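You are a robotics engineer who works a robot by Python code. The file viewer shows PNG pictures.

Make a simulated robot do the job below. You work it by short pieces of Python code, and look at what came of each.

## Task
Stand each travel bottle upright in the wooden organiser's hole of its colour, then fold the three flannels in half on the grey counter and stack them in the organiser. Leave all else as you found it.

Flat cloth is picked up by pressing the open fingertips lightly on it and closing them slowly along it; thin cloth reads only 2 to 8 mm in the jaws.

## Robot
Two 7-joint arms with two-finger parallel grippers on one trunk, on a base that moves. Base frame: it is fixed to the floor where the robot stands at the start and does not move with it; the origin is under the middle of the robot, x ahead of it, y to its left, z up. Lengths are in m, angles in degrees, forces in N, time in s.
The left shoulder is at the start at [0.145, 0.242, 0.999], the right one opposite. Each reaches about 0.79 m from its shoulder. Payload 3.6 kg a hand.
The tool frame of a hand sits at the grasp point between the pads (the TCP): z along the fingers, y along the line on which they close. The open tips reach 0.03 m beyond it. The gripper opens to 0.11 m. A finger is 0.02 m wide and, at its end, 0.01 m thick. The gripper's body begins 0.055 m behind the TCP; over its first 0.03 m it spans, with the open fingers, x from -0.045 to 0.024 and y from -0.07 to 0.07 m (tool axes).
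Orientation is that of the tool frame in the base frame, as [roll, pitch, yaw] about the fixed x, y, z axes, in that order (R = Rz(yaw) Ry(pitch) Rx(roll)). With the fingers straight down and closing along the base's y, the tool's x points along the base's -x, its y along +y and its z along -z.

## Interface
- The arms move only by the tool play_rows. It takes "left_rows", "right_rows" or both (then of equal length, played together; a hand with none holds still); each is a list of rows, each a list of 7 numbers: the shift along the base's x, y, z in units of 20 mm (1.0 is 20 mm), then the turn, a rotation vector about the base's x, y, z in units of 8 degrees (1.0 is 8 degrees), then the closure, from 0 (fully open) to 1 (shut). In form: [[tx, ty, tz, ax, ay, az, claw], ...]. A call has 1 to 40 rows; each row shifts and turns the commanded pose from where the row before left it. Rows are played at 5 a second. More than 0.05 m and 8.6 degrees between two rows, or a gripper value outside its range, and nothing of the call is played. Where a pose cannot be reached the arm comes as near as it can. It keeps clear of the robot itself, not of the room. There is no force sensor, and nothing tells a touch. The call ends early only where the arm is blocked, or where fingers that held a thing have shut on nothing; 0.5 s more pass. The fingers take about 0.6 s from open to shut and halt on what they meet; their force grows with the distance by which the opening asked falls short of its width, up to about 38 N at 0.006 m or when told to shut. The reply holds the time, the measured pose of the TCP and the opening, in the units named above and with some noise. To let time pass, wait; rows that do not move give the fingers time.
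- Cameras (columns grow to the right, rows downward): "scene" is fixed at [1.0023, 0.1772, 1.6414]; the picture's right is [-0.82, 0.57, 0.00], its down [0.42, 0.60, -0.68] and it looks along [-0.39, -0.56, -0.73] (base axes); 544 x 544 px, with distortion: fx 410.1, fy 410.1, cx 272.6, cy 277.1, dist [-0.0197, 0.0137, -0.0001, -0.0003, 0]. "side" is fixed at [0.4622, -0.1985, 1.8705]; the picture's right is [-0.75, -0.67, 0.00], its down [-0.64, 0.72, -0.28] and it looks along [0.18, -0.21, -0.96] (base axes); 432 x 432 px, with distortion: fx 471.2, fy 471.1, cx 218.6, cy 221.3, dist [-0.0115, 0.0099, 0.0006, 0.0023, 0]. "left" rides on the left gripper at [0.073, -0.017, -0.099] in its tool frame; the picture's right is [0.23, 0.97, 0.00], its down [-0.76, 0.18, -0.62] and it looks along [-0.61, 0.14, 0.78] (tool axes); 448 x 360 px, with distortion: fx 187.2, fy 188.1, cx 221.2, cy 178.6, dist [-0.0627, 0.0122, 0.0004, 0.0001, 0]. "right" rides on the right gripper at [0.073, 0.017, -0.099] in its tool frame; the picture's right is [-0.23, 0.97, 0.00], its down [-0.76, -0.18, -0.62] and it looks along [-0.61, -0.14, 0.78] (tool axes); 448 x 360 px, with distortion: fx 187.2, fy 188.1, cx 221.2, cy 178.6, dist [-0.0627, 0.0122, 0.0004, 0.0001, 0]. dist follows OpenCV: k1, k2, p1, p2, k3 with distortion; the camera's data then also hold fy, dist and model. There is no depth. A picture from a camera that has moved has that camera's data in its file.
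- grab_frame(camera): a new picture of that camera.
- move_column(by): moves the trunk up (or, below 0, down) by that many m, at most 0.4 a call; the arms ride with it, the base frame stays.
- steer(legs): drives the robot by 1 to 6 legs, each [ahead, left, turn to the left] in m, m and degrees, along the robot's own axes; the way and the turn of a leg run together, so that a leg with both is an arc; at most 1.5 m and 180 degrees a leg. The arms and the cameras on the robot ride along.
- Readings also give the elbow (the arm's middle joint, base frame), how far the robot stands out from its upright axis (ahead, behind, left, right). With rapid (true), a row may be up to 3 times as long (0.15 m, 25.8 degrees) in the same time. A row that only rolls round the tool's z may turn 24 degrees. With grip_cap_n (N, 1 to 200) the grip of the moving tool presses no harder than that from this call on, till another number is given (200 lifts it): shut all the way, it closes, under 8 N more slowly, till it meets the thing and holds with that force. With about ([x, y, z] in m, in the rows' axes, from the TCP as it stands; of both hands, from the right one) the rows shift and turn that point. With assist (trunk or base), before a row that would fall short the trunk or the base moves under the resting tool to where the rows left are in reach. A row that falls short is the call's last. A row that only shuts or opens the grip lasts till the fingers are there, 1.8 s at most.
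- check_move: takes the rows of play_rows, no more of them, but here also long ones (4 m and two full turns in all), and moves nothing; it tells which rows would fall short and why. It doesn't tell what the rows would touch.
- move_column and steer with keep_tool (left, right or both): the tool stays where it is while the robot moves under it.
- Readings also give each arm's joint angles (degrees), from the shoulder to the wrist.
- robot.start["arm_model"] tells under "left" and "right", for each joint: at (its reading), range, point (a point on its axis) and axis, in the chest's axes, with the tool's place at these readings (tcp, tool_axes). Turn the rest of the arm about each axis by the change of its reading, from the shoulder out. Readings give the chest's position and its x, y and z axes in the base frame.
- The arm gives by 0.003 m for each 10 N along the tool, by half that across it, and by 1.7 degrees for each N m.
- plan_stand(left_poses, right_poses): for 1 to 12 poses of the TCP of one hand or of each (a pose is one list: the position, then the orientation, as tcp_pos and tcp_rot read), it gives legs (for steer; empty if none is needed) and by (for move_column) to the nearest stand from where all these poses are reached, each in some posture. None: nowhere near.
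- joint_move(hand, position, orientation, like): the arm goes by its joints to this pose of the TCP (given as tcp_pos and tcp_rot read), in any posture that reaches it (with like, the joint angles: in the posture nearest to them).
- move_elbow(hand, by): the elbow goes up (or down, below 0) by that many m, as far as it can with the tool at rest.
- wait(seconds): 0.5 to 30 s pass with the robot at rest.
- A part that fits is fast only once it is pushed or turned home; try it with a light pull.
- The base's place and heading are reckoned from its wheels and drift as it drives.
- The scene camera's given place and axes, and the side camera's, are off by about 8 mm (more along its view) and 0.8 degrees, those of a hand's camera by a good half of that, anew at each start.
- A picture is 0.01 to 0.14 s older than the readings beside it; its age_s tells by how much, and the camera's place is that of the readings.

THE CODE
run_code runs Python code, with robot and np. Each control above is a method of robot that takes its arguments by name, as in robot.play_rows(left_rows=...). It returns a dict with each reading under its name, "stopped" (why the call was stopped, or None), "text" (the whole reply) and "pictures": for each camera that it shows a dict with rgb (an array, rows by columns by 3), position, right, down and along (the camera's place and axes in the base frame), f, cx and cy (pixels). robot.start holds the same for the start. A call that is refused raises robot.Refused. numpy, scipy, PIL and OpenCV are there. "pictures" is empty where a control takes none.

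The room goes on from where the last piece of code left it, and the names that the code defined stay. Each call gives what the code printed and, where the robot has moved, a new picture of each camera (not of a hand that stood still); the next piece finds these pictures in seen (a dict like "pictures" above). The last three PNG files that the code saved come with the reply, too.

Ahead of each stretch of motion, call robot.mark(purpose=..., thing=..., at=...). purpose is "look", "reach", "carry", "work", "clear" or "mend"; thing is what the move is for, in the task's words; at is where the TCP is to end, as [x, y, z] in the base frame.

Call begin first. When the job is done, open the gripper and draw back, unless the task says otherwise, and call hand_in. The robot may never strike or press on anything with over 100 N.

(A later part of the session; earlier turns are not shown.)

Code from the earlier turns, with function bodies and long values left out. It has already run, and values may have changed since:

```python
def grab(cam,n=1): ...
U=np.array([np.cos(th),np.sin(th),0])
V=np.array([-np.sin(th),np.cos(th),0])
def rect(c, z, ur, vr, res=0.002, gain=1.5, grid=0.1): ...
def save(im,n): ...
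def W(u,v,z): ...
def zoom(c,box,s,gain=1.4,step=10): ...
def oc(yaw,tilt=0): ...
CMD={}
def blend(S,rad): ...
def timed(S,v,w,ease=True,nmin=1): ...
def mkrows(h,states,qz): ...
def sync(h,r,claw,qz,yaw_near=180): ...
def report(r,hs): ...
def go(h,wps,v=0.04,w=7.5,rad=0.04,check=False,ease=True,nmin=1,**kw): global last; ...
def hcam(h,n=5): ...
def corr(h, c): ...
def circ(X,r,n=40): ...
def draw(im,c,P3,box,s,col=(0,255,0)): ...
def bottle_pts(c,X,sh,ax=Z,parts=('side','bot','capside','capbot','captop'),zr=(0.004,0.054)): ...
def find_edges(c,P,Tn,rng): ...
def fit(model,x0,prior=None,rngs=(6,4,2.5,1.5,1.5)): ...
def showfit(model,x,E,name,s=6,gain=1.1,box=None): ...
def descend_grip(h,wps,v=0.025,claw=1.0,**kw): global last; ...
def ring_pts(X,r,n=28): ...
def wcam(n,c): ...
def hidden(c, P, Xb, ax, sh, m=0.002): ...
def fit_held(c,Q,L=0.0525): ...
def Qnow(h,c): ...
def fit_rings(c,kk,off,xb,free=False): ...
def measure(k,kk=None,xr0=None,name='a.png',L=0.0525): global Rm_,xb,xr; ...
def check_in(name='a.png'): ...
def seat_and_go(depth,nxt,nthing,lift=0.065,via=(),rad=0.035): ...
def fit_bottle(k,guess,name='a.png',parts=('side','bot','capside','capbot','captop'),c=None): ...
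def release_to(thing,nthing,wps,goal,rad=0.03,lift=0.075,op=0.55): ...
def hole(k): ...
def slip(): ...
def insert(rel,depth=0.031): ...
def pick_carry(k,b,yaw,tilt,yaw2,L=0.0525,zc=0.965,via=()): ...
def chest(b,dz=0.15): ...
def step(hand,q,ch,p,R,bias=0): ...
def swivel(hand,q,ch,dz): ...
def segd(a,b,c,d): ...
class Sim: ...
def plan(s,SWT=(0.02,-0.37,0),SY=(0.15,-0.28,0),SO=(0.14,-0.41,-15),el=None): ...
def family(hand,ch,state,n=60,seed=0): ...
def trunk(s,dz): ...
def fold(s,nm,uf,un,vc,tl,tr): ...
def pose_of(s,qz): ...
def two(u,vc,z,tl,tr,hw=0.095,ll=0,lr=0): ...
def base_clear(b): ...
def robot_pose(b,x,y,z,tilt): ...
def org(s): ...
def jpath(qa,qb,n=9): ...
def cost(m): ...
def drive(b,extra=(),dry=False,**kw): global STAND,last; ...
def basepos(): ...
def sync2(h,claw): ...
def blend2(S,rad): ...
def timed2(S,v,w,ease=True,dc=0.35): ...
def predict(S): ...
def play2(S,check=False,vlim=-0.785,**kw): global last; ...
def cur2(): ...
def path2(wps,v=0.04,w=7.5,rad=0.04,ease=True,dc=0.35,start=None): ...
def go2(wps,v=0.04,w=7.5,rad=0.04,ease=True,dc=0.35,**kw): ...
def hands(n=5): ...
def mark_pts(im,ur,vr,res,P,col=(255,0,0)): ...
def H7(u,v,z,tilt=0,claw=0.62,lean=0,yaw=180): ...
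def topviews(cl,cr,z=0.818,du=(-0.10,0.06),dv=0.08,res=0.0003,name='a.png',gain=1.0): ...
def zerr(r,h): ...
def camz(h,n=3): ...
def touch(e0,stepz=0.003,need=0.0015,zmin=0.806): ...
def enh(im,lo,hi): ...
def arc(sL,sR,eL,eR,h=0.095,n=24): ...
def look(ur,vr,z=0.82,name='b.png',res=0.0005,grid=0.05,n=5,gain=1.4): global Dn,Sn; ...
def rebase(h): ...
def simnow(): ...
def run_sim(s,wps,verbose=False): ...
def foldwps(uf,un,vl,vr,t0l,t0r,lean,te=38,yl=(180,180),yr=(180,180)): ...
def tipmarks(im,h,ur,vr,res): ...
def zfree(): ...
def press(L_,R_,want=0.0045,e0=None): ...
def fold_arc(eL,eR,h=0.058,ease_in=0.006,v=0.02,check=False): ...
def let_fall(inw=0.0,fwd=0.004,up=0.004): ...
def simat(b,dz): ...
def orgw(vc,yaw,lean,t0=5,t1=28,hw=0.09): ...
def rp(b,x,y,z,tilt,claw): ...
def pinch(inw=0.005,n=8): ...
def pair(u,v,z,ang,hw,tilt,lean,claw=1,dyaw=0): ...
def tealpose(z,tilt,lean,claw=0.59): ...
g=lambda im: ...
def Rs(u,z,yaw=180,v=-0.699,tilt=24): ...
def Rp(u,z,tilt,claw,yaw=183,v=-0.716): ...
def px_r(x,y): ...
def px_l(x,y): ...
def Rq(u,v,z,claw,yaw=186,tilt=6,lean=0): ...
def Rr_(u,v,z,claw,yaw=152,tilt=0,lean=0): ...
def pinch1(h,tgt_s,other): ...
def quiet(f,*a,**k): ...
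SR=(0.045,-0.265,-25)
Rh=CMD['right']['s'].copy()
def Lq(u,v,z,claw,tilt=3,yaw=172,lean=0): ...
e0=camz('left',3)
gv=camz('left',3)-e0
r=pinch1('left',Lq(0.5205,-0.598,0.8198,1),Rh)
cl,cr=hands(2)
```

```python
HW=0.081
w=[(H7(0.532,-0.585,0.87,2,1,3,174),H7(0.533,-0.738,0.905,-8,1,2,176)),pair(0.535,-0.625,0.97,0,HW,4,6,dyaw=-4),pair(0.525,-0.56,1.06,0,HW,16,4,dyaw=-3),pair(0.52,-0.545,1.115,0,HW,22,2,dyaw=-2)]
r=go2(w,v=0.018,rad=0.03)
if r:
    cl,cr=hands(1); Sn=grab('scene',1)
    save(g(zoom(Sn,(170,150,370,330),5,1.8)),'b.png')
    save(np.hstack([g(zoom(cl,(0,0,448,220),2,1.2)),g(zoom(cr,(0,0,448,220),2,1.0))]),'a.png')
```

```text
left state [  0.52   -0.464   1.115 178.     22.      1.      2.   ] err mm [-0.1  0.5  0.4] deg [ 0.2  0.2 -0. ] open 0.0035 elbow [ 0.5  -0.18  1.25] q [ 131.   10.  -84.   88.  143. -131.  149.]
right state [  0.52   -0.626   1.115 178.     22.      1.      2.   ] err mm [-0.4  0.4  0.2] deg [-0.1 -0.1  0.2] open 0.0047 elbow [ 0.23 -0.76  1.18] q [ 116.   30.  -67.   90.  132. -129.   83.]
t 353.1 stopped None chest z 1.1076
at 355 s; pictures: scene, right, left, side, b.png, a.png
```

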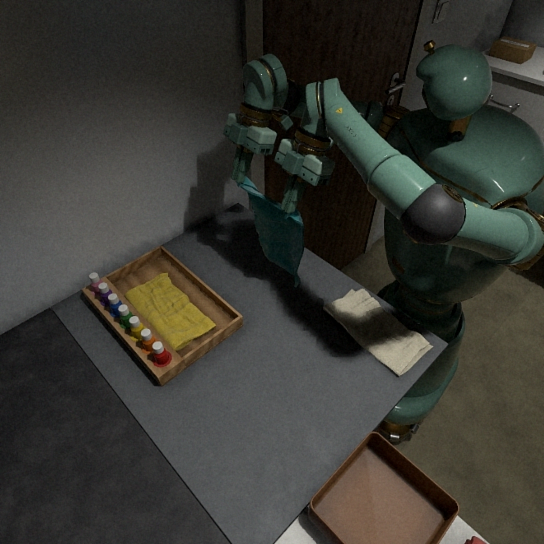

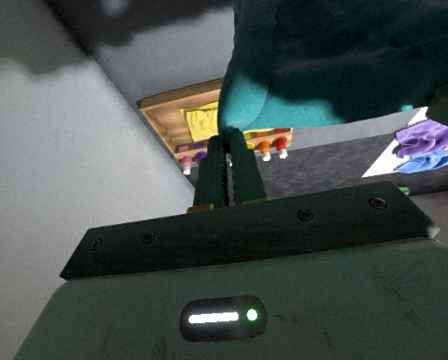

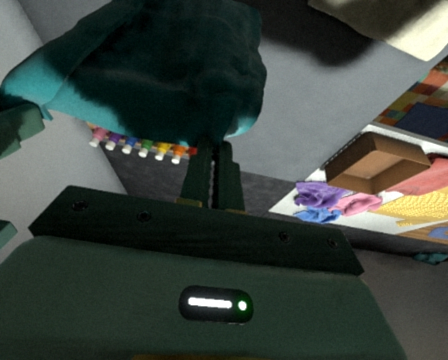

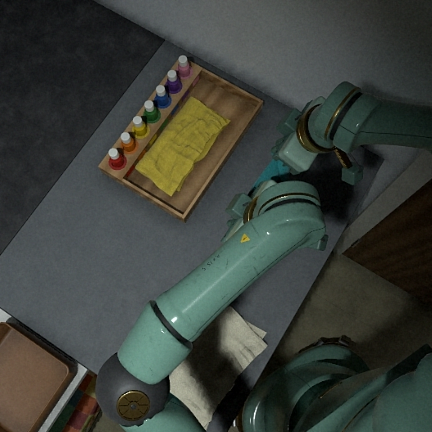

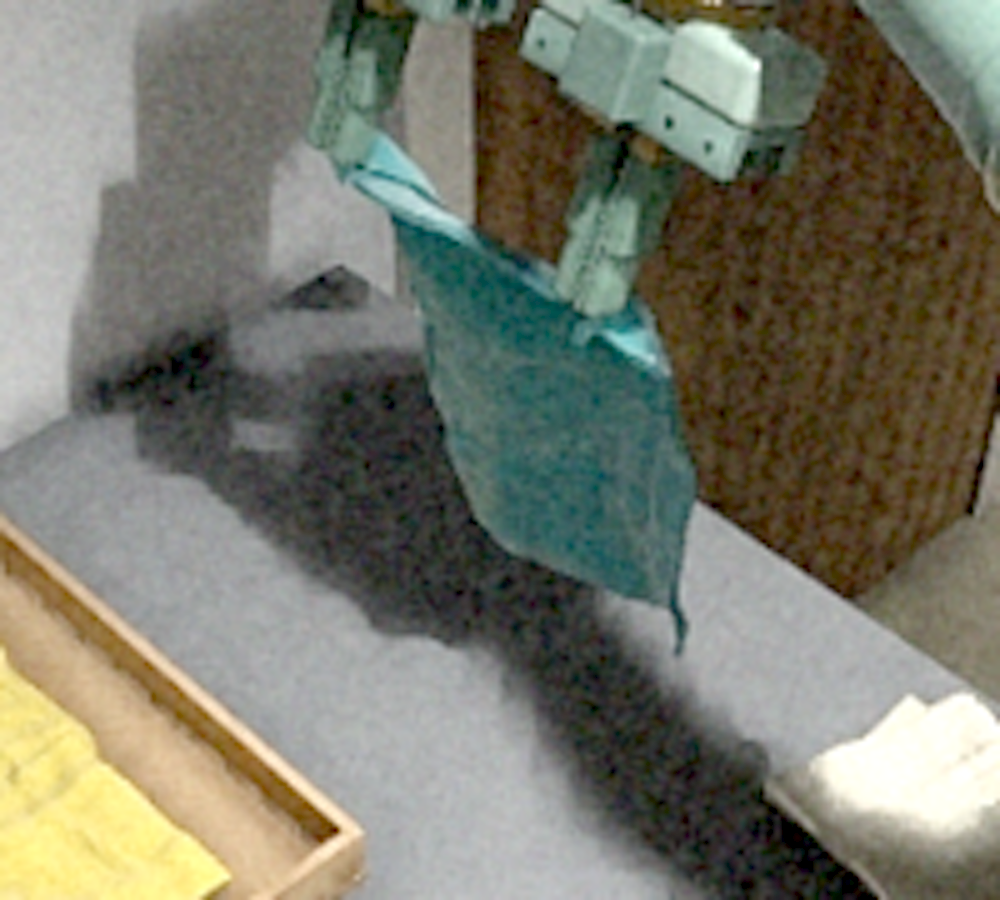

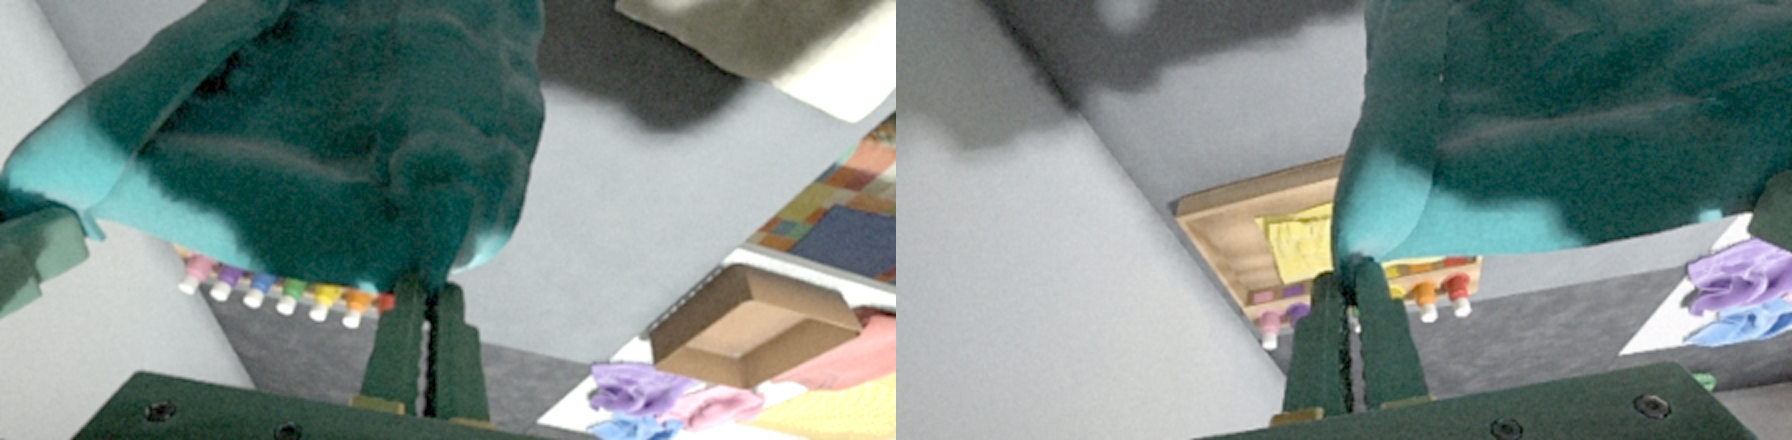

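```python
Lh=H7(0.53,-0.462,1.115,18,1,12,178)
w=[(H7(0.525,-0.463,1.115,20,1,10,178),H7(0.525,-0.626,1.115,10,1,0,210)),(Lh,H7(0.53,-0.626,1.115,4,1,0,268)),(Lh,H7(0.53,-0.626,1.115,4,1,0,352))]
s=simnow(); print(run_sim(s,w,True))
```

```text
          e0.000 vmin -0.75 | el [ 0.52 -0.15  1.24] q [ 128   15  -80   94  136 -124  148] | el [ 0.26 -0.73  1.18] q [ 117   23  -68   72  151 -142   53] arms 0.22
          e0.002 vmin -0.75 | el [ 0.52 -0.15  1.23] q [ 127   16  -78   94  135 -122  145] | el [ 0.27 -0.7   1.22] q [ 124   17  -81   58  161 -144  -10] arms 0.23
          e0.012 vmin -0.75 | el [ 0.52 -0.15  1.23] q [ 127   16  -79   94  135 -121  145] | el [ 0.28 -0.69  1.22] q [ 126   15  -85   57  161 -145  -94] arms 0.22
(np.float64(0.012126258966222391), np.float64(-0.7538657448653218), np.float64(3.0), np.float64(1.1746074659381311))
at 355 s; pictures: none, as the robot has not moved
```

```python
Lh=H7(0.53,-0.462,1.085,18,1,12,178)
w=[(H7(0.525,-0.463,1.10,20,1,10,178),H7(0.525,-0.626,1.10,16,1,0,205)),(Lh,H7(0.53,-0.626,1.085,6,1,0,268)),(Lh,H7(0.53,-0.626,1.085,-10,1,0,352))]
s=simnow(); print(run_sim(s,w,True))
def P2(u,z,tl,tr,v=-0.544,hw=0.082,ll=8): return (H7(u,v+hw,z,tl,1,ll,178),H7(u,v-hw,z,tr,1,0,356))
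w2=[P2(0.43,1.07,12,-10),P2(0.45,1.02,10,-10),P2(0.52,0.96,5,-8),P2(0.50,0.93,0,-5),P2(0.42,0.88,-15,0),P2(0.385,0.84,-25,5)]
print(run_sim(s,w2,True))
```

```text
e0.000 vmin -0.76 | el [ 0.52 -0.15  1.23] q [ 126   15  -80   96  134 -123  148] | el [ 0.25 -0.75  1.16] q [ 112   28  -62   81  141 -135   56] arms 0.23
          e0.000 vmin -0.76 | el [ 0.53 -0.15  1.21] q [ 123   17  -79   98  131 -120  146] | el [ 0.28 -0.71  1.17] q [ 113   18  -65   62  160 -158    5] arms 0.24
          e0.000 vmin -0.76 | el [ 0.53 -0.14  1.21] q [ 124   17  -80   98  131 -119  146] | el [ 0.28 -0.73  1.14] q [ 107   20  -56   78  150 -161  -71] arms 0.21
(np.float64(6.419926485172634e-05), np.float64(-0.7578193270654667), np.float64(3.0), np.float64(1.1378828578012432))
          e0.000 vmin -0.79 | el [ 0.51 -0.17  1.24] q [ 129   11  -82  104  142 -115  157] | el [ 0.21 -0.79  1.14] q [ 107   37  -60  106  157 -151  -69] arms 0.19
          e0.000 vmin -0.79 | el [ 0.53 -0.17  1.2 ] q [ 122   14  -84  106  134 -112  153] | el [ 0.22 -0.78  1.09] q [  98   35  -57  106  146 -148  -73] arms 0.19
          e0.000 vmin -0.79 | el [ 0.55 -0.15  1.14] q [ 110   18  -84   98  125 -110  138] | el [ 0.26 -0.74  1.04] q [  88   23  -53   90  130 -150  -84] arms 0.19
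          e0.000 vmin -0.79 | el [ 0.55 -0.15  1.12] q [ 105   18  -84   99  125 -107  137] | el [ 0.25 -0.75  1.03] q [  86   26  -56   93  130 -147  -84] arms 0.19
          e0.000 vmin -0.79 | el [ 0.54 -0.15  1.07] q [  96   17  -84  102  127 -100  137] | el [ 0.19 -0.78  1.01] q [  79   37  -59  110  132 -142  -80] arms 0.20
          e0.000 vmin -0.79 | el [ 0.54 -0.15  1.02] q [ 88  16 -84 100 127 -96 132] | el [ 0.17 -0.79  0.99] q [  74   40  -62  113  130 -140  -81] arms 0.20
(np.float64(0.00018518491653577763), np.float64(-0.7872478561312038), np.float64(6.620150760701563), np.float64(0.990843629626982))
at 355 s; pictures: none, as the robot has not moved
```

```python
for y,t in((178,20),(268,20),(352,20)): 
    R_=oc(y,t).as_matrix(); print(y,t,'z',(R_[:,2]@U).round(2),(R_[:,2]@V).round(2),'x',(R_[:,0]@U).round(2),(R_[:,0]@V).round(2),R_[2,0].round(2))
```

```text
178 20 z 0.34 -0.01 x -0.94 0.03 -0.34
268 20 z 0.01 0.34 x -0.03 -0.94 -0.34
352 20 z -0.34 0.05 x 0.93 -0.13 -0.34
at 355 s; pictures: none, as the robot has not moved
```

```python
Lh=H7(0.52,-0.462,1.09,18,1,12,178)
w=[(H7(0.522,-0.463,1.10,20,1,10,178),H7(0.523,-0.626,1.10,18,1,0,205)),(Lh,H7(0.525,-0.626,1.09,2,1,0,268)),(Lh,H7(0.525,-0.626,1.09,-20,1,0,352))]
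def P2(u,z,tl,tr,v=-0.53,hw=0.082,ll=8,lr=0): return (H7(u,v+hw,z,tl,1,ll,178),H7(u,v-hw,z,tr,1,lr,356))
for SB in[(0.01,-0.225,-24),(0.0,-0.21,-24)]:
    s=simnow(); print(run_sim(s,w)); s.drive(SB)
    w2=[P2(0.41,1.07,12,-14),P2(0.43,1.03,12,-14),P2(0.52,0.95,8,-12),P2(0.60,0.89,8,-14),P2(0.54,0.95,5,-10),P2(0.45,0.93,-8,-5),P2(0.40,0.875,-20,0),P2(0.385,0.84,-25,0)]
    print(run_sim(s,w2,True))
```

```text
(np.float64(0.00018801178591036128), np.float64(-0.7598708125708123), np.float64(3.0), np.float64(1.1065431286426999))
drive     e0.000 vmin -0.73 | el [ 0.49 -0.1   1.22] q [ 125   17  -80   98  133 -119  147] | el [ 0.24 -0.7   1.11] q [ 100   22  -47   91  141 -161  -69] arms 0.20
          e0.000 vmin -0.75 | el [ 0.47 -0.15  1.24] q [ 128    8  -83   97  140 -116  153] | el [ 0.17 -0.75  1.11] q [ 102   38  -53  105  153 -155  -71] arms 0.19
          e0.000 vmin -0.75 | el [ 0.48 -0.15  1.21] q [ 122    9  -85   99  133 -114  150] | el [ 0.18 -0.75  1.08] q [  95   36  -51  104  144 -152  -76] arms 0.19
          e0.000 vmin -0.75 | el [ 0.5  -0.13  1.13] q [ 107   14  -84   88  120 -110  132] | el [ 0.24 -0.68  1.01] q [  82   18  -41   83  117 -153  -93] arms 0.19
          e0.000 vmin -0.75 | el [ 0.5  -0.14  1.08] q [  98   13  -81   72  109 -105  114] | el [ 0.28 -0.6   1.  ] q [  79    2  -29   58   75 -129 -128] arms 0.19
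          e0.000 vmin -0.75 | el [ 0.5  -0.13  1.12] q [ 106   13  -81   82  122 -112  127] | el [ 0.26 -0.64  1.01] q [  82   10  -34   74  114 -161  -93] arms 0.19
          e0.000 vmin -0.75 | el [ 0.5  -0.13  1.1 ] q [ 103   13  -82   90  131 -108  133] | el [ 0.2  -0.72  1.01] q [  82   29  -50   96  135 -155  -80] arms 0.20
          e0.000 vmin -0.75 | el [ 0.5  -0.13  1.05] q [  94   13  -82   90  131 -103  130] | el [ 0.16 -0.73  0.99] q [  74   36  -52  105  133 -151  -80] arms 0.21
          e0.000 vmin -0.75 | el [ 0.49 -0.13  1.02] q [  88   12  -82   88  130 -101  126] | el [ 0.14 -0.73  0.96] q [  67   37  -49  108  126 -148  -84] arms 0.21
(np.float64(0.00019041613540708753), np.float64(-0.7535286434330801), np.float64(3.0), np.float64(0.9602808157107472))
(np.float64(0.00018801178591036128), np.float64(-0.7598708125708123), np.float64(3.0), np.float64(1.1065431286426999))
drive     e0.000 vmin -0.73 | el [ 0.48 -0.09  1.22] q [ 125   17  -80   98  133 -119  147] | el [ 0.23 -0.68  1.11] q [ 100   22  -47   91  141 -161  -69] arms 0.20
          e0.000 vmin -0.74 | el [ 0.45 -0.15  1.23] q [ 127    5  -83   92  139 -117  150] | el [ 0.16 -0.74  1.11] q [ 101   38  -52  101  152 -156  -74] arms 0.19
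          e0.000 vmin -0.74 | el [ 0.47 -0.14  1.2 ] q [ 121    7  -84   94  132 -114  148] | el [ 0.17 -0.73  1.08] q [  94   35  -49  101  143 -154  -78] arms 0.19
          e0.000 vmin -0.74 | el [ 0.49 -0.13  1.12] q [ 107   11  -83   82  119 -110  129] | el [ 0.24 -0.65  1.01] q [  81   16  -37   79  113 -154  -97] arms 0.19
          e0.000 vmin -0.74 | el [ 0.49 -0.14  1.08] q [  98    9  -80   64  108 -104  110] | el [ 0.27 -0.59  1.01] q [  82    1  -28   51   71 -124 -134] arms 0.19
          e0.000 vmin -0.74 | el [ 0.49 -0.13  1.12] q [ 105   10  -80   76  121 -112  124] | el [ 0.26 -0.62  1.01] q [  82    7  -29   69  108 -161  -99] arms 0.19
          e0.000 vmin -0.74 | el [ 0.49 -0.13  1.1 ] q [ 102   10  -81   84  130 -110  131] | el [ 0.19 -0.7   1.01] q [  81   28  -47   92  133 -157  -83] arms 0.20
          e0.000 vmin -0.74 | el [ 0.48 -0.13  1.05] q [  93   10  -81   85  131 -105  128] | el [ 0.15 -0.72  0.99] q [  74   35  -50  101  132 -152  -83] arms 0.21
          e0.000 vmin -0.74 | el [ 0.48 -0.13  1.02] q [  88    9  -81   83  130 -103  124] | el [ 0.13 -0.71  0.96] q [  66   36  -47  104  125 -149  -87] arms 0.21
(np.float64(0.0001399739564288781), np.float64(-0.7375058440786141), np.float64(3.0), np.float64(0.9585574365614833))
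at 355 s; pictures: none, as the robot has not moved
```

```python
def RW(u,v,z,yaw,fu=0,fv=0,claw=1):
    # fingers pointing fu deg toward +u and fv deg toward +v
    a=np.radians(yaw-180); t=fu/np.cos(a) if abs(np.cos(a))>0.25 else 0
    return H7(u,v,z,t,claw,t*np.sin(a)-fv,yaw)
SB=(0.01,-0.225,-24)
for yaw in (295,315,335):
  for fu,fv in ((6,0),(12,0),(12,10),(16,6)):
    s=simnow()
    w=[(H7(0.522,-0.463,1.10,20,1,10,178),H7(0.523,-0.626,1.10,18,1,0,205)),(Lh,H7(0.515,-0.626,1.085,2,1,-4,262)),(Lh,RW(0.515,-0.626,1.08,yaw,fu,fv))]
    r1=run_sim(s,w); q1=s.q['right'].round(); quiet(s.drive,SB)
    def P3(u,z,tl,f,v=-0.53,hw=0.082): return (H7(u,v+hw,z,tl,1,10,178),RW(u,v-hw,z,yaw,f,fv))
    w2=[P3(0.41,1.07,12,fu),P3(0.43,1.03,12,fu),P3(0.52,0.95,8,fu),P3(0.60,0.89,8,fu),P3(0.54,0.95,5,fu),P3(0.45,0.93,-8,fu*0.6),P3(0.40,0.875,-20,fu*0.3),P3(0.385,0.84,-25,0)]
    r2=run_sim(s,w2); print(yaw,fu,fv,np.round(r1,3),q1,np.round(r2,3),s.q['right'].round())
```

```text
295 6 0 [ 0.    -0.76   3.     1.148] [ 109.   22.  -61.   78.  155. -158.  -14.] [ 0.    -0.748  5.077  0.967] [  68.   38.  -52.  108.  124. -144.  -25.]
295 12 0 [ 0.   -0.76  3.    1.13] [ 106.   24.  -56.   85.  148. -156.  -13.] [ 0.    -0.754 10.992  0.964] [  68.   37.  -51.  108.  125. -146.  -24.]
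295 12 10 [ 0.    -0.76   3.     1.112] [ 102.   25.  -49.   82.  149. -153.  -16.] [ 0.    -0.758  9.499  0.945] [  62.   36.  -41.  104.  128. -145.  -31.]
295 16 6 [ 0.    -0.76   3.     1.107] [ 101.   25.  -48.   87.  145. -154.  -12.] [ 0.    -0.759 12.3    0.949] [  63.   36.  -43.  106.  128. -147.  -27.]
315 6 0 [ 0.    -0.76   3.     1.145] [ 109.   22.  -60.   78.  156. -161.  -33.] [ 0.    -0.748  4.075  0.964] [  68.   37.  -51.  108.  125. -146.  -44.]
315 12 0 [ 0.    -0.76   3.     1.123] [ 104.   23.  -53.   85.  150. -161.  -30.] [ 0.    -0.753  5.086  0.959] [  66.   36.  -49.  108.  126. -148.  -43.]
315 12 10 [ 0.    -0.76   3.     1.105] [ 100.   24.  -46.   83.  151. -158.  -33.] [ 0.    -0.756  7.139  0.94 ] [  61.   36.  -39.  104.  130. -148.  -49.]
315 16 6 [ 0.    -0.76   3.     1.099] [  99.   24.  -45.   88.  146. -158.  -31.] [ 0.    -0.757  6.589  0.945] [  63.   36.  -42.  106.  129. -149.  -46.]
335 6 0 [ 0.    -0.76   3.     1.145] [ 109.   22.  -60.   78.  156. -161.  -53.] [ 0.    -0.748  4.081  0.964] [  68.   37.  -51.  108.  125. -146.  -64.]
335 12 0 [ 0.    -0.76   3.     1.122] [ 104.   23.  -53.   85.  150. -161.  -51.] [ 0.    -0.753  4.529  0.959] [  66.   36.  -49.  108.  126. -149.  -63.]
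335 12 10 [ 0.    -0.76   3.     1.102] [  99.   23.  -45.   83.  152. -160.  -52.] [ 0.    -0.755  3.737  0.938] [  60.   35.  -38.  104.  130. -149.  -68.]
335 16 6 [ 0.    -0.76   3.     1.095] [  98.   23.  -44.   88.  147. -161.  -50.] [ 0.    -0.756  3.     0.944] [  62.   35.  -42.  106.  129. -150.  -65.]
at 355 s; pictures: none, as the robot has not moved
```

```python
r=drive(SB)
sync2('left',1); sync2('right',1); print(cur2().round(3))
def P3(u,z,tl,f,yaw=302,v=-0.53,hw=0.081,ll=12,fv=0): return (H7(u,v+hw,z,tl,1,ll,178),RW(u,v-hw,z,yaw,f,fv))
w=[(H7(0.47,-0.435,1.10,20,1,10,178),H7(0.47,-0.597,1.10,20,1,0,205)),(H7(0.45,-0.442,1.088,18,1,12,178),H7(0.45,-0.604,1.088,4,1,0,262)),P3(0.435,1.085,16,14)]
s=simnow(); print(run_sim(s,w,True))
r=go2(w,v=0.02,w=7.5,rad=0.01)
if r:
    cl,cr=hands(1); Sn=grab('scene',1)
    save(g(zoom(Sn,(200,150,400,330),5,1.8)),'b.png')
    save(np.hstack([g(zoom(cl,(0,0,448,220),2,1.2)),g(zoom(cr,(0,0,448,220),2,1.0))]),'a.png')
```

```text
leg [-0.048  0.019  0.6  ]
{'bin': 0.213, 'pedal': 0.201, 'leg': 0.072, 'wall': 0.275} min v of extras [np.float64(-0.758)] end [ 0.046 -0.221]
base [  0.013  -0.223 -23.9  ] stopped None t 358.3
left [ 0.476 -0.42   1.143] [-177.9, 22.1, -171.4] 0.0035 elbow [ 0.46 -0.14  1.25]
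right [ 0.478 -0.582  1.142] [-177.7, 22.0, -171.1] 0.0047 elbow [ 0.2  -0.72  1.18]
[  0.487  -0.421   1.115 178.61   22.066   1.      1.946   0.489  -0.583   1.114 178.839  21.973   1.      2.133]
          e0.000 vmin -0.74 | el [ 0.48 -0.13  1.23] q [ 128   11  -80   95  135 -122  151] | el [ 0.19 -0.74  1.14] q [ 109   35  -59   90  140 -132   56] arms 0.23
          e0.000 vmin -0.74 | el [ 0.48 -0.13  1.23] q [ 127   11  -80   98  133 -118  152] | el [ 0.2  -0.72  1.19] q [ 120   30  -77   79  161 -144    5] arms 0.23
          e0.000 vmin -0.75 | el [ 0.47 -0.14  1.23] q [ 127    9  -81   98  134 -117  152] | el [ 0.18 -0.75  1.14] q [ 109   37  -60   98  148 -145  -25] arms 0.21
(np.float64(0.00015514918267484578), np.float64(-0.7452475425185792), np.float64(3.0), np.float64(1.1425881110357115))
left state [  0.435  -0.449   1.085 178.     16.      1.     12.   ] err mm [-0.5 -0.2  0.3] deg [-0.1 -0.1  0.4] open 0.0035 elbow [ 0.47 -0.14  1.23] q [ 125.   10.  -79.   98.  134. -119.  154.]
right state [  0.435   -0.611    1.085  302.     -26.4191   1.     -22.4047] err mm [-0.3  0.5  0.7] deg [0.2 0.4 0.1] open 0.0047 elbow [ 0.17 -0.75  1.17] q [ 115.   38.  -70.   96.  144. -133.  -35.]
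t 363.5 stopped None chest z 1.1079
at 365 s; pictures: scene, right, left, side, b.png, a.png
```

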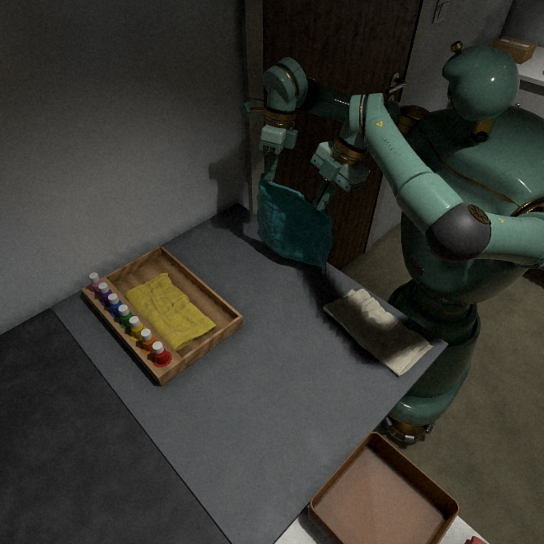

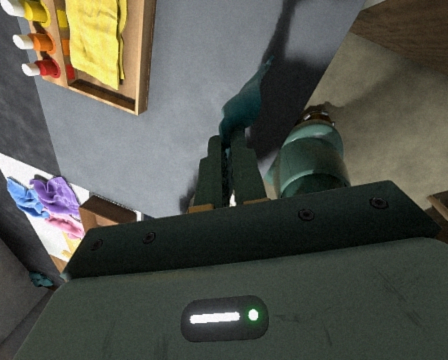

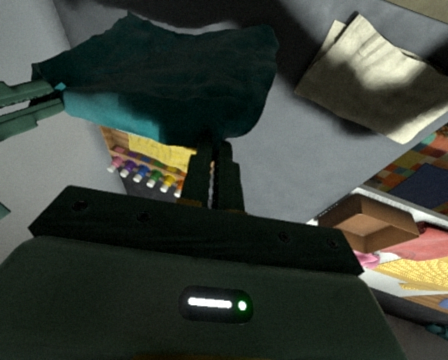

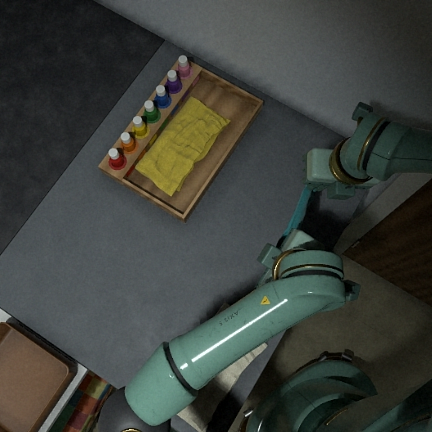

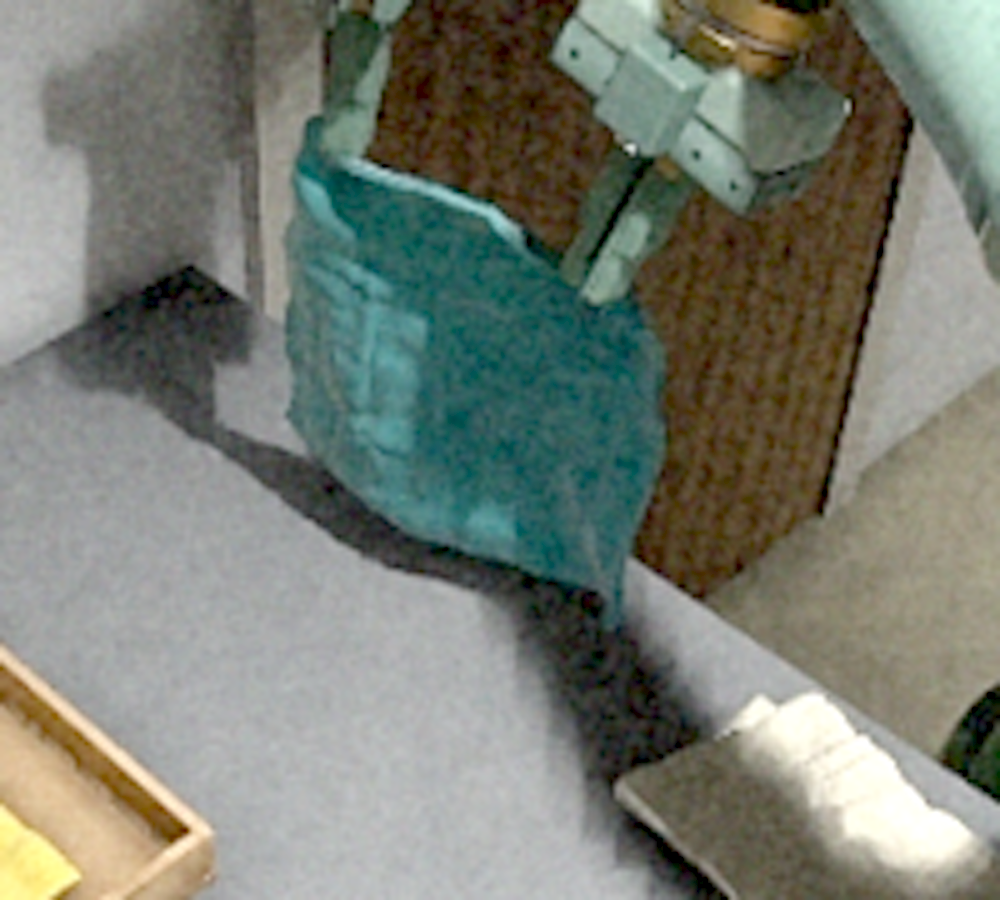

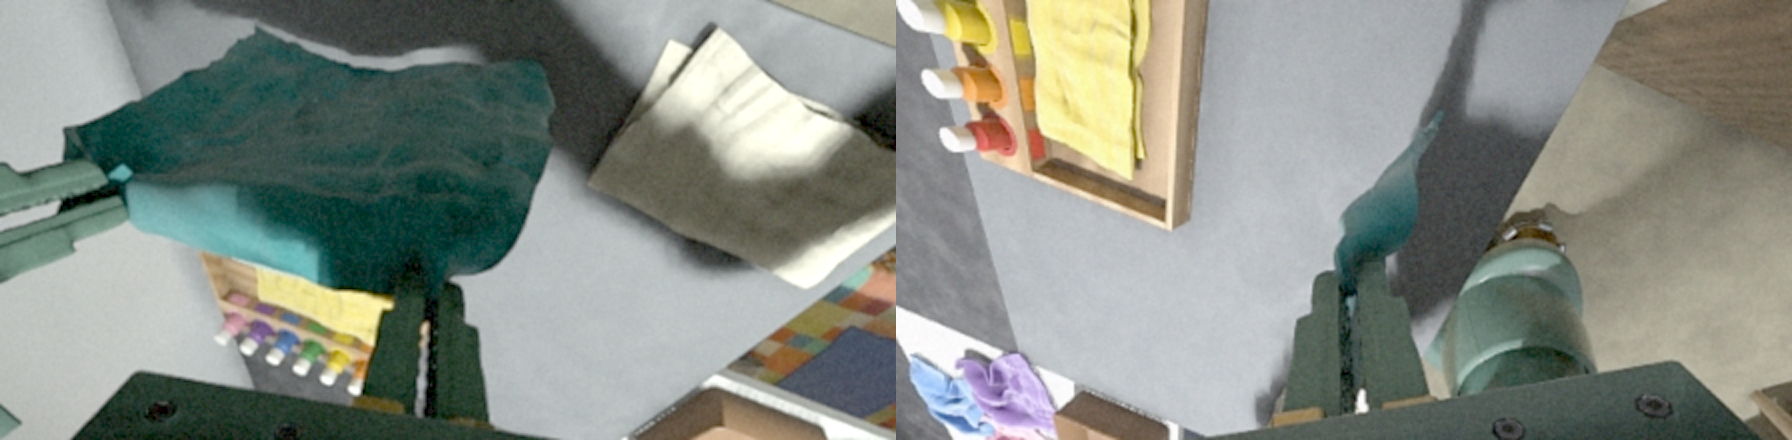

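```python
w=[P3(0.385,1.072,12,10),P3(0.385,1.045,12,10),P3(0.42,1.015,12,11),P3(0.48,0.968,10,12),P3(0.545,0.92,8,12),P3(0.605,0.885,8,12)]
r=go2(w,v=0.016,rad=0.015)
if r:
    look((0.30,0.66),(-0.74,-0.34),z=0.818,n=1,gain=1.9)
    cl,cr=hands(1)
    save(np.hstack([g(zoom(cl,(0,0,448,220),2,1.2)),g(zoom(cr,(0,0,448,220),2,1.0))]),'a.png')
```

```text
left state [  0.605  -0.449   0.885 178.      8.      1.     12.   ] err mm [-1.  -0.2 -0.1] deg [ 0.1 -0.   0.3] open 0.0035 elbow [ 0.5  -0.13  1.06] q [  93.   14.  -74.   74.  104. -105.  113.]
right state [  0.605  -0.611   0.885 302.    -22.645   1.    -19.204] err mm [-0.6  1.2  0.5] deg [-0.   0.4  0.1] open 0.0047 elbow [ 0.28 -0.63  1.06] q [  92.    9.  -62.   49.   97. -110.  -74.]
t 370.5 stopped None chest z 1.1072
at 370 s; pictures: scene, right, left, side, b.png, a.png
```

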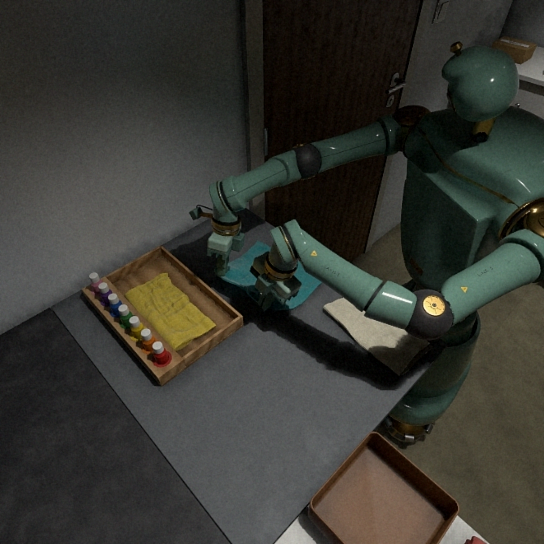

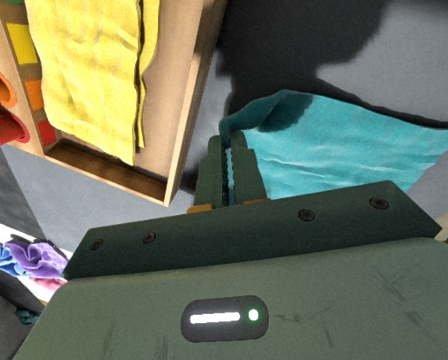

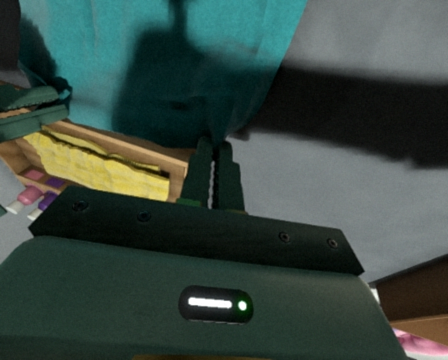

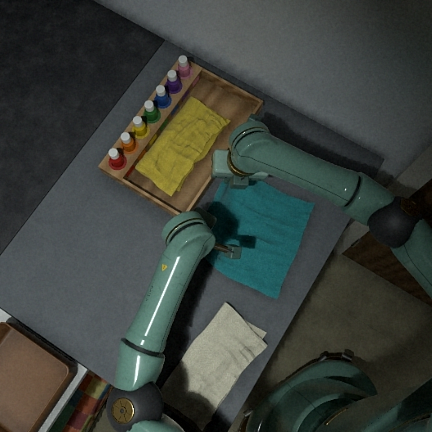

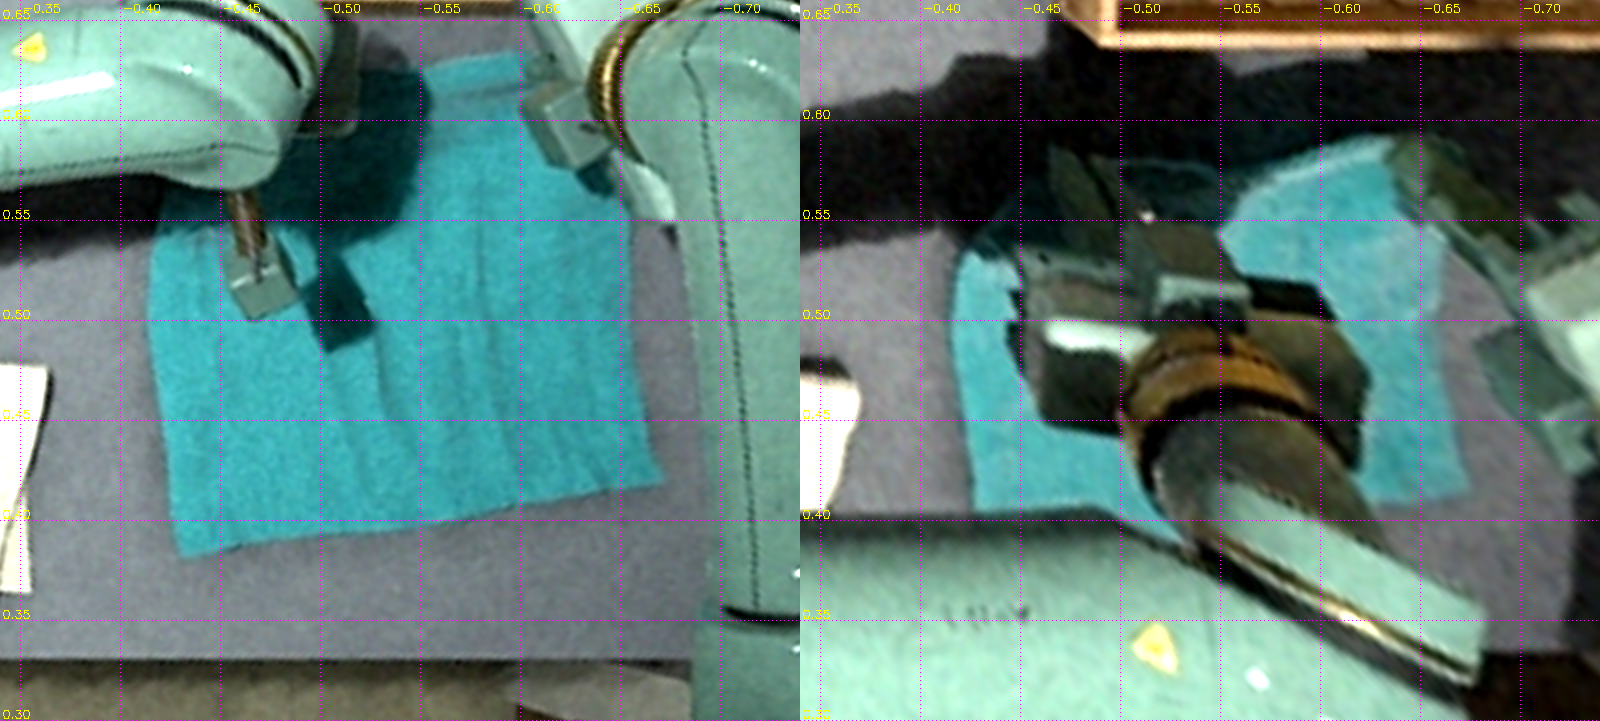

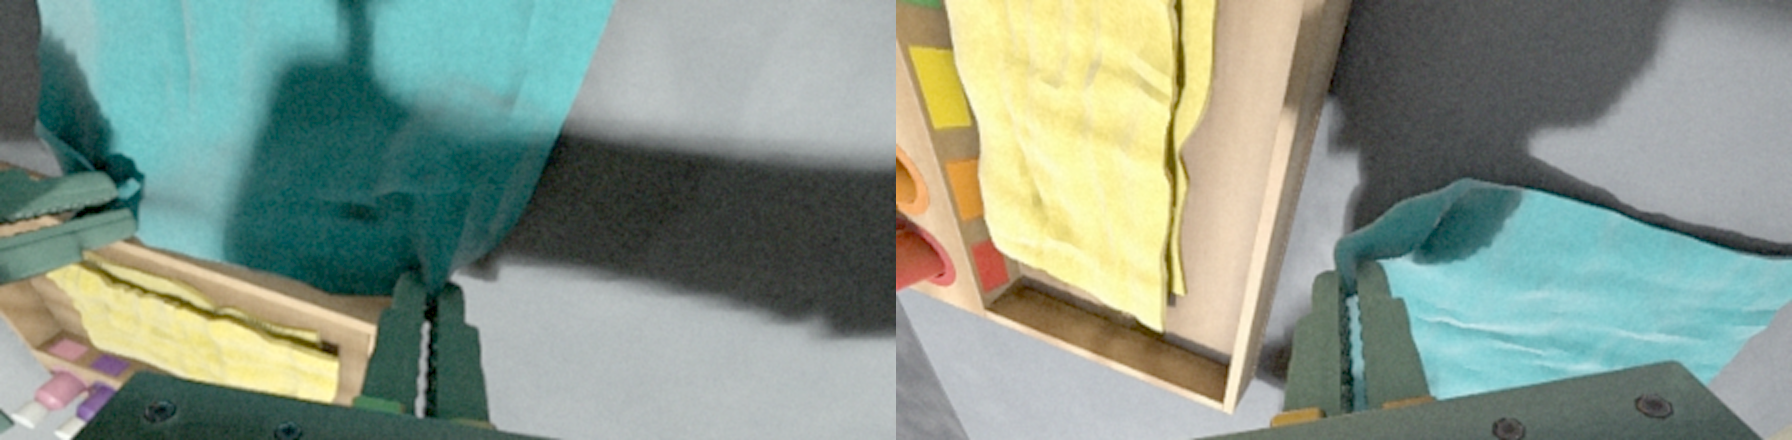

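```python
robot.mark(purpose='work',thing='teal flannel',at=list(W(0.435,-0.555,0.885)))
def P4(ul,ur_,z,vc,tl,f,yl=186,yr=311,hw=0.080,ll=10): return (H7(ul,vc+hw,z,tl,1,ll,yl),RW(ur_,vc-hw,z,yr,f,0))
w=[P4(0.575,0.585,0.925,-0.533,12,11,181,305),P4(0.52,0.53,0.942,-0.541,18,9,184,308),P4(0.475,0.478,0.922,-0.549,22,6),P4(0.455,0.453,0.893,-0.552,24,5)]
r=go2(w,v=0.016,rad=0.02)
if r:
    look((0.32,0.60),(-0.74,-0.36),z=0.818,n=1,gain=1.9,res=0.0004,grid=0.02)
    cl,cr=hands(1)
    save(np.hstack([g(zoom(cl,(0,0,448,220),2,1.2)),g(zoom(cr,(0,0,448,220),2,1.0))]),'a.png')
```

```text
left state [  0.455  -0.472   0.893 186.     24.      1.     10.   ] err mm [-1.2  0.2  0.1] deg [-0.2  0.  -0.2] open 0.0035 elbow [ 0.48 -0.18  1.1 ] q [ 103.    4.  -91.  100.  104. -116.  166.]
right state [  0.453   -0.632    0.893  311.      -7.6213   1.      -5.7518] err mm [-0.1  0.4  1. ] deg [-0.   0.1 -0.1] open 0.0047 elbow [ 0.18 -0.74  1.04] q [  87.   36.  -65.   93.  120. -127.  -57.]
t 374.0 stopped None chest z 1.1078
at 374 s; pictures: scene, right, left, side, b.png, a.png
```

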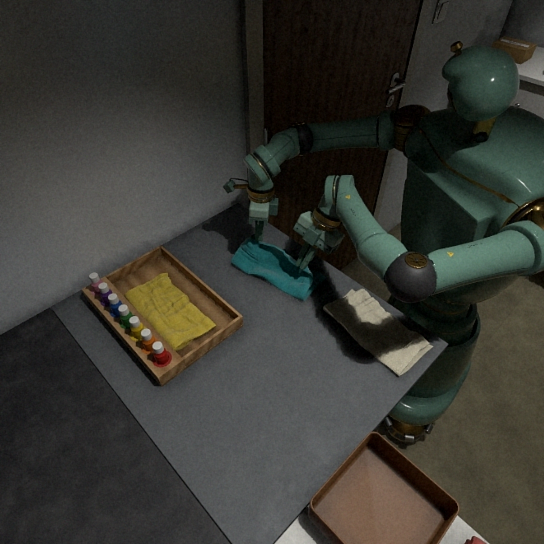

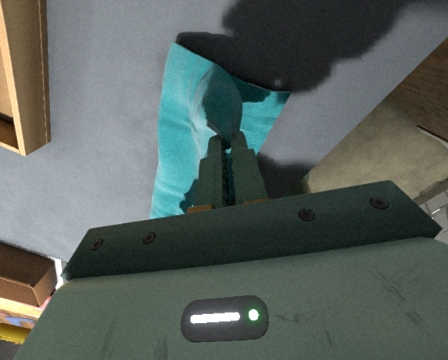

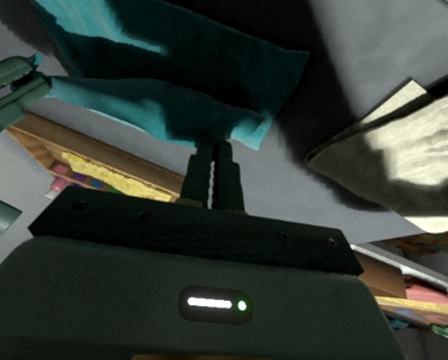

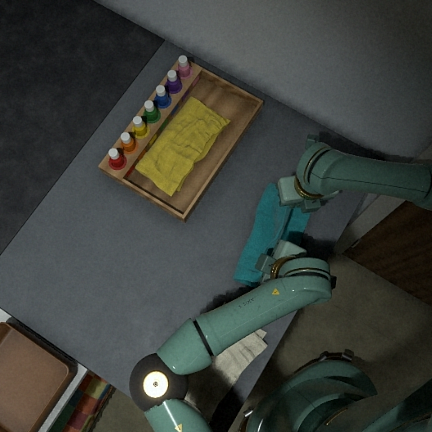

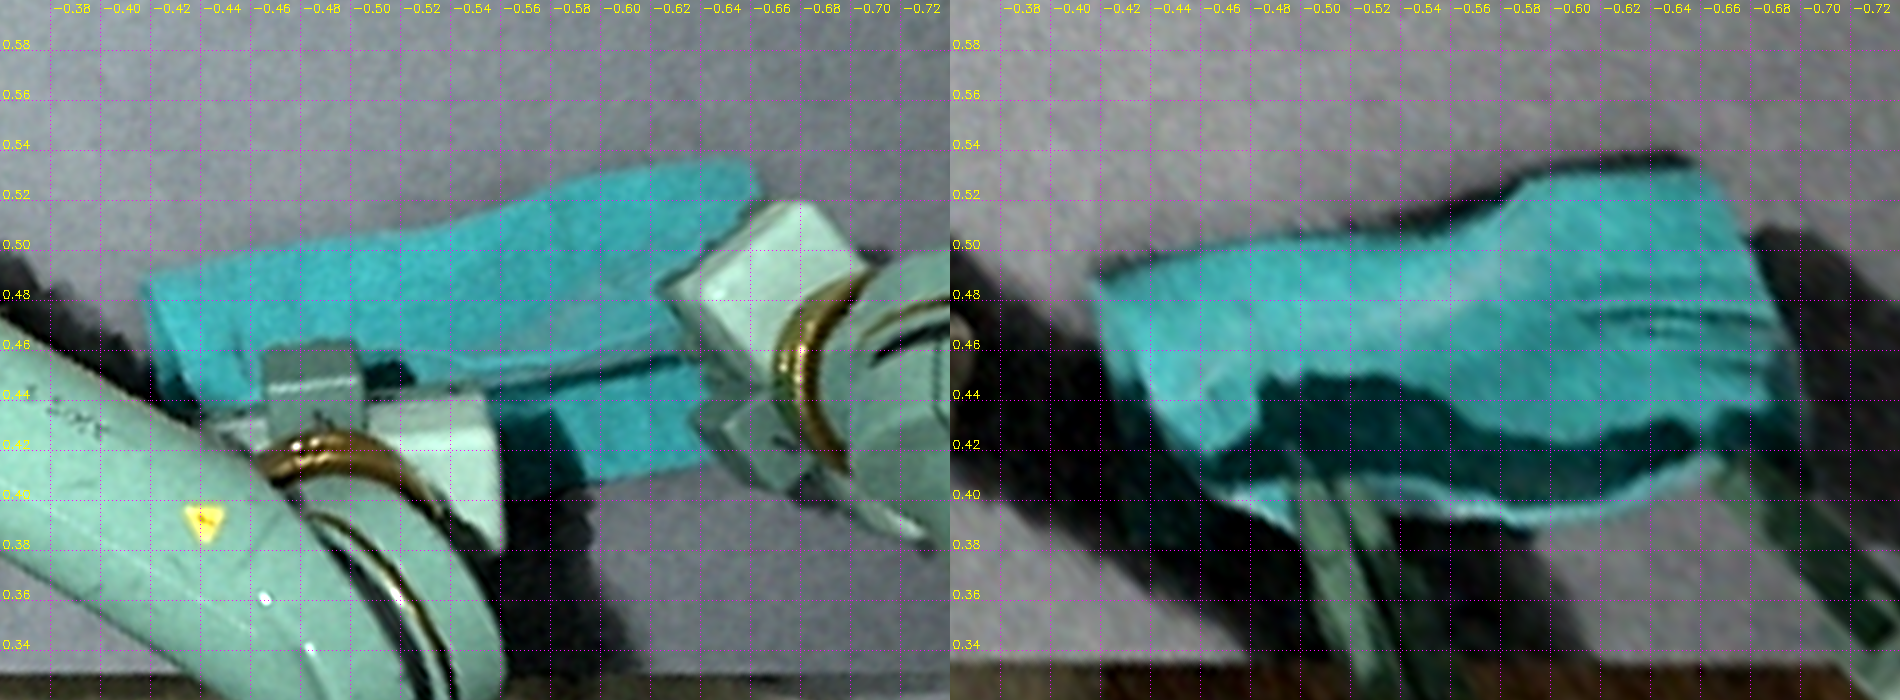

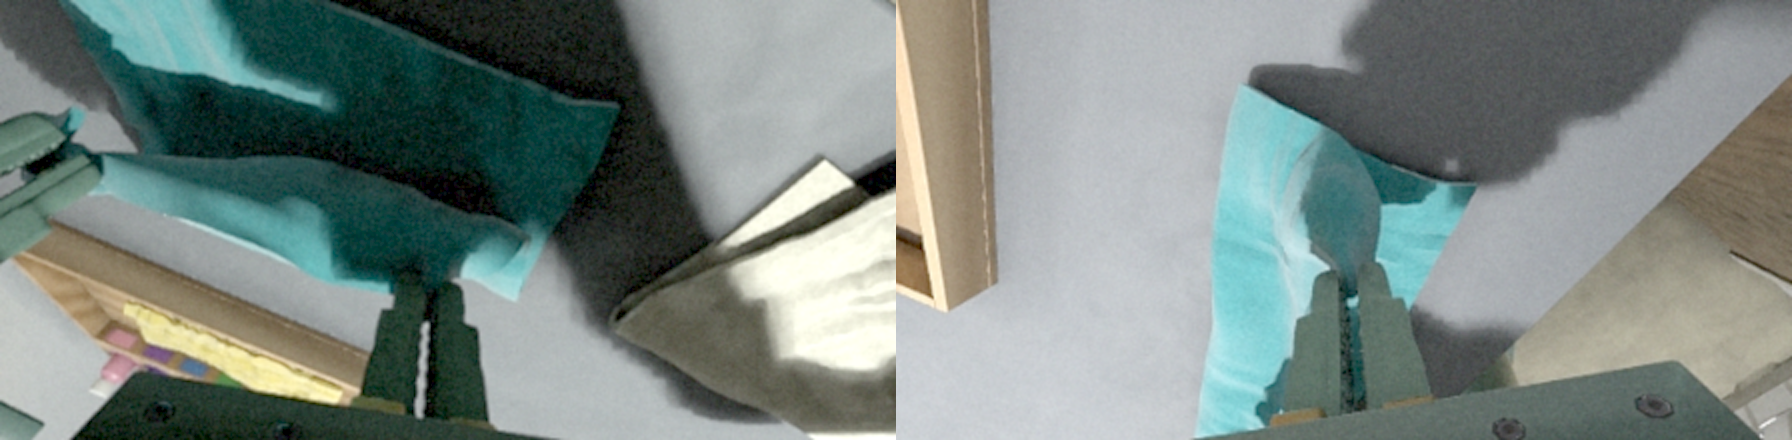

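```python
L=H7(0.442,-0.473,0.872,26,1,8,187); R=RW(0.439,-0.635,0.862,314,4,0)
r=go2([(L,R)],v=0.012,ease=False)
if r and not r['stopped']:
    robot.mark(purpose='clear',thing='teal flannel',at=list(W(0.46,-0.555,0.96)))
    a=cur2(); L2=H7(0.440,-0.468,0.877,26,0.55,8,187); R2=RW(0.438,-0.639,0.866,314,4,0,0.55); b=np.r_[L2,R2]
    L3=H7(0.436,-0.463,0.90,24,0.55,8,187); R3=RW(0.438,-0.642,0.895,312,4,0,0.55)
    S2=path2([(L3,R3),(H7(0.46,-0.445,0.935,12,0.59,6,187),RW(0.465,-0.645,0.935,290,3,0,0.59))],v=0.022,rad=0.01,start=b,ease=False)
    r=play2(np.vstack([[b,b],S2]))
    look((0.32,0.60),(-0.74,-0.36),z=0.82,n=3,gain=1.9,res=0.0004,grid=0.02)
    cl,cr=hands(3)
    save(np.hstack([g(zoom(cl,(0,0,448,220),2,1.2)),g(zoom(cr,(0,0,448,220),2,1.0))]),'a.png')
```

```text
left state [  0.442  -0.473   0.872 187.     26.      1.      8.   ] err mm [-1.   0.9  0.1] deg [-0.3  0.3 -0.1] open 0.0035 elbow [ 0.48 -0.2   1.1 ] q [ 102.    1.  -95.   99.  104. -117.  170.]
right state [  0.439   -0.635    0.862  314.      -5.7582   1.      -4.1421] err mm [-0.6  1.3  0.7] deg [0.2 0.1 0. ] open 0.0047 elbow [ 0.16 -0.74  1.02] q [  82.   38.  -64.   96.  116. -125.  -62.]
t 375.2 stopped None chest z 1.1078
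left state [  0.46   -0.445   0.935 187.     12.      0.59    6.   ] err mm [-0.9  0.5 -0.1] deg [-0.1  0.1 -0.2] open 0.0464 elbow [ 0.5  -0.15  1.12] q [ 106.   10.  -85.   98.  120. -118.  158.]
right state [  0.465   -0.645    0.935  290.      -8.7714   0.59    -8.2424] err mm [-0.4  0.8  1.2] deg [ 0.2  0.1 -0.1] open 0.0465 elbow [ 0.19 -0.74  1.09] q [  98.   34.  -72.   86.  129. -128.  -39.]
t 377.1 stopped None chest z 1.1068
at 377 s; pictures: scene, right, left, side, b.png, a.png
```

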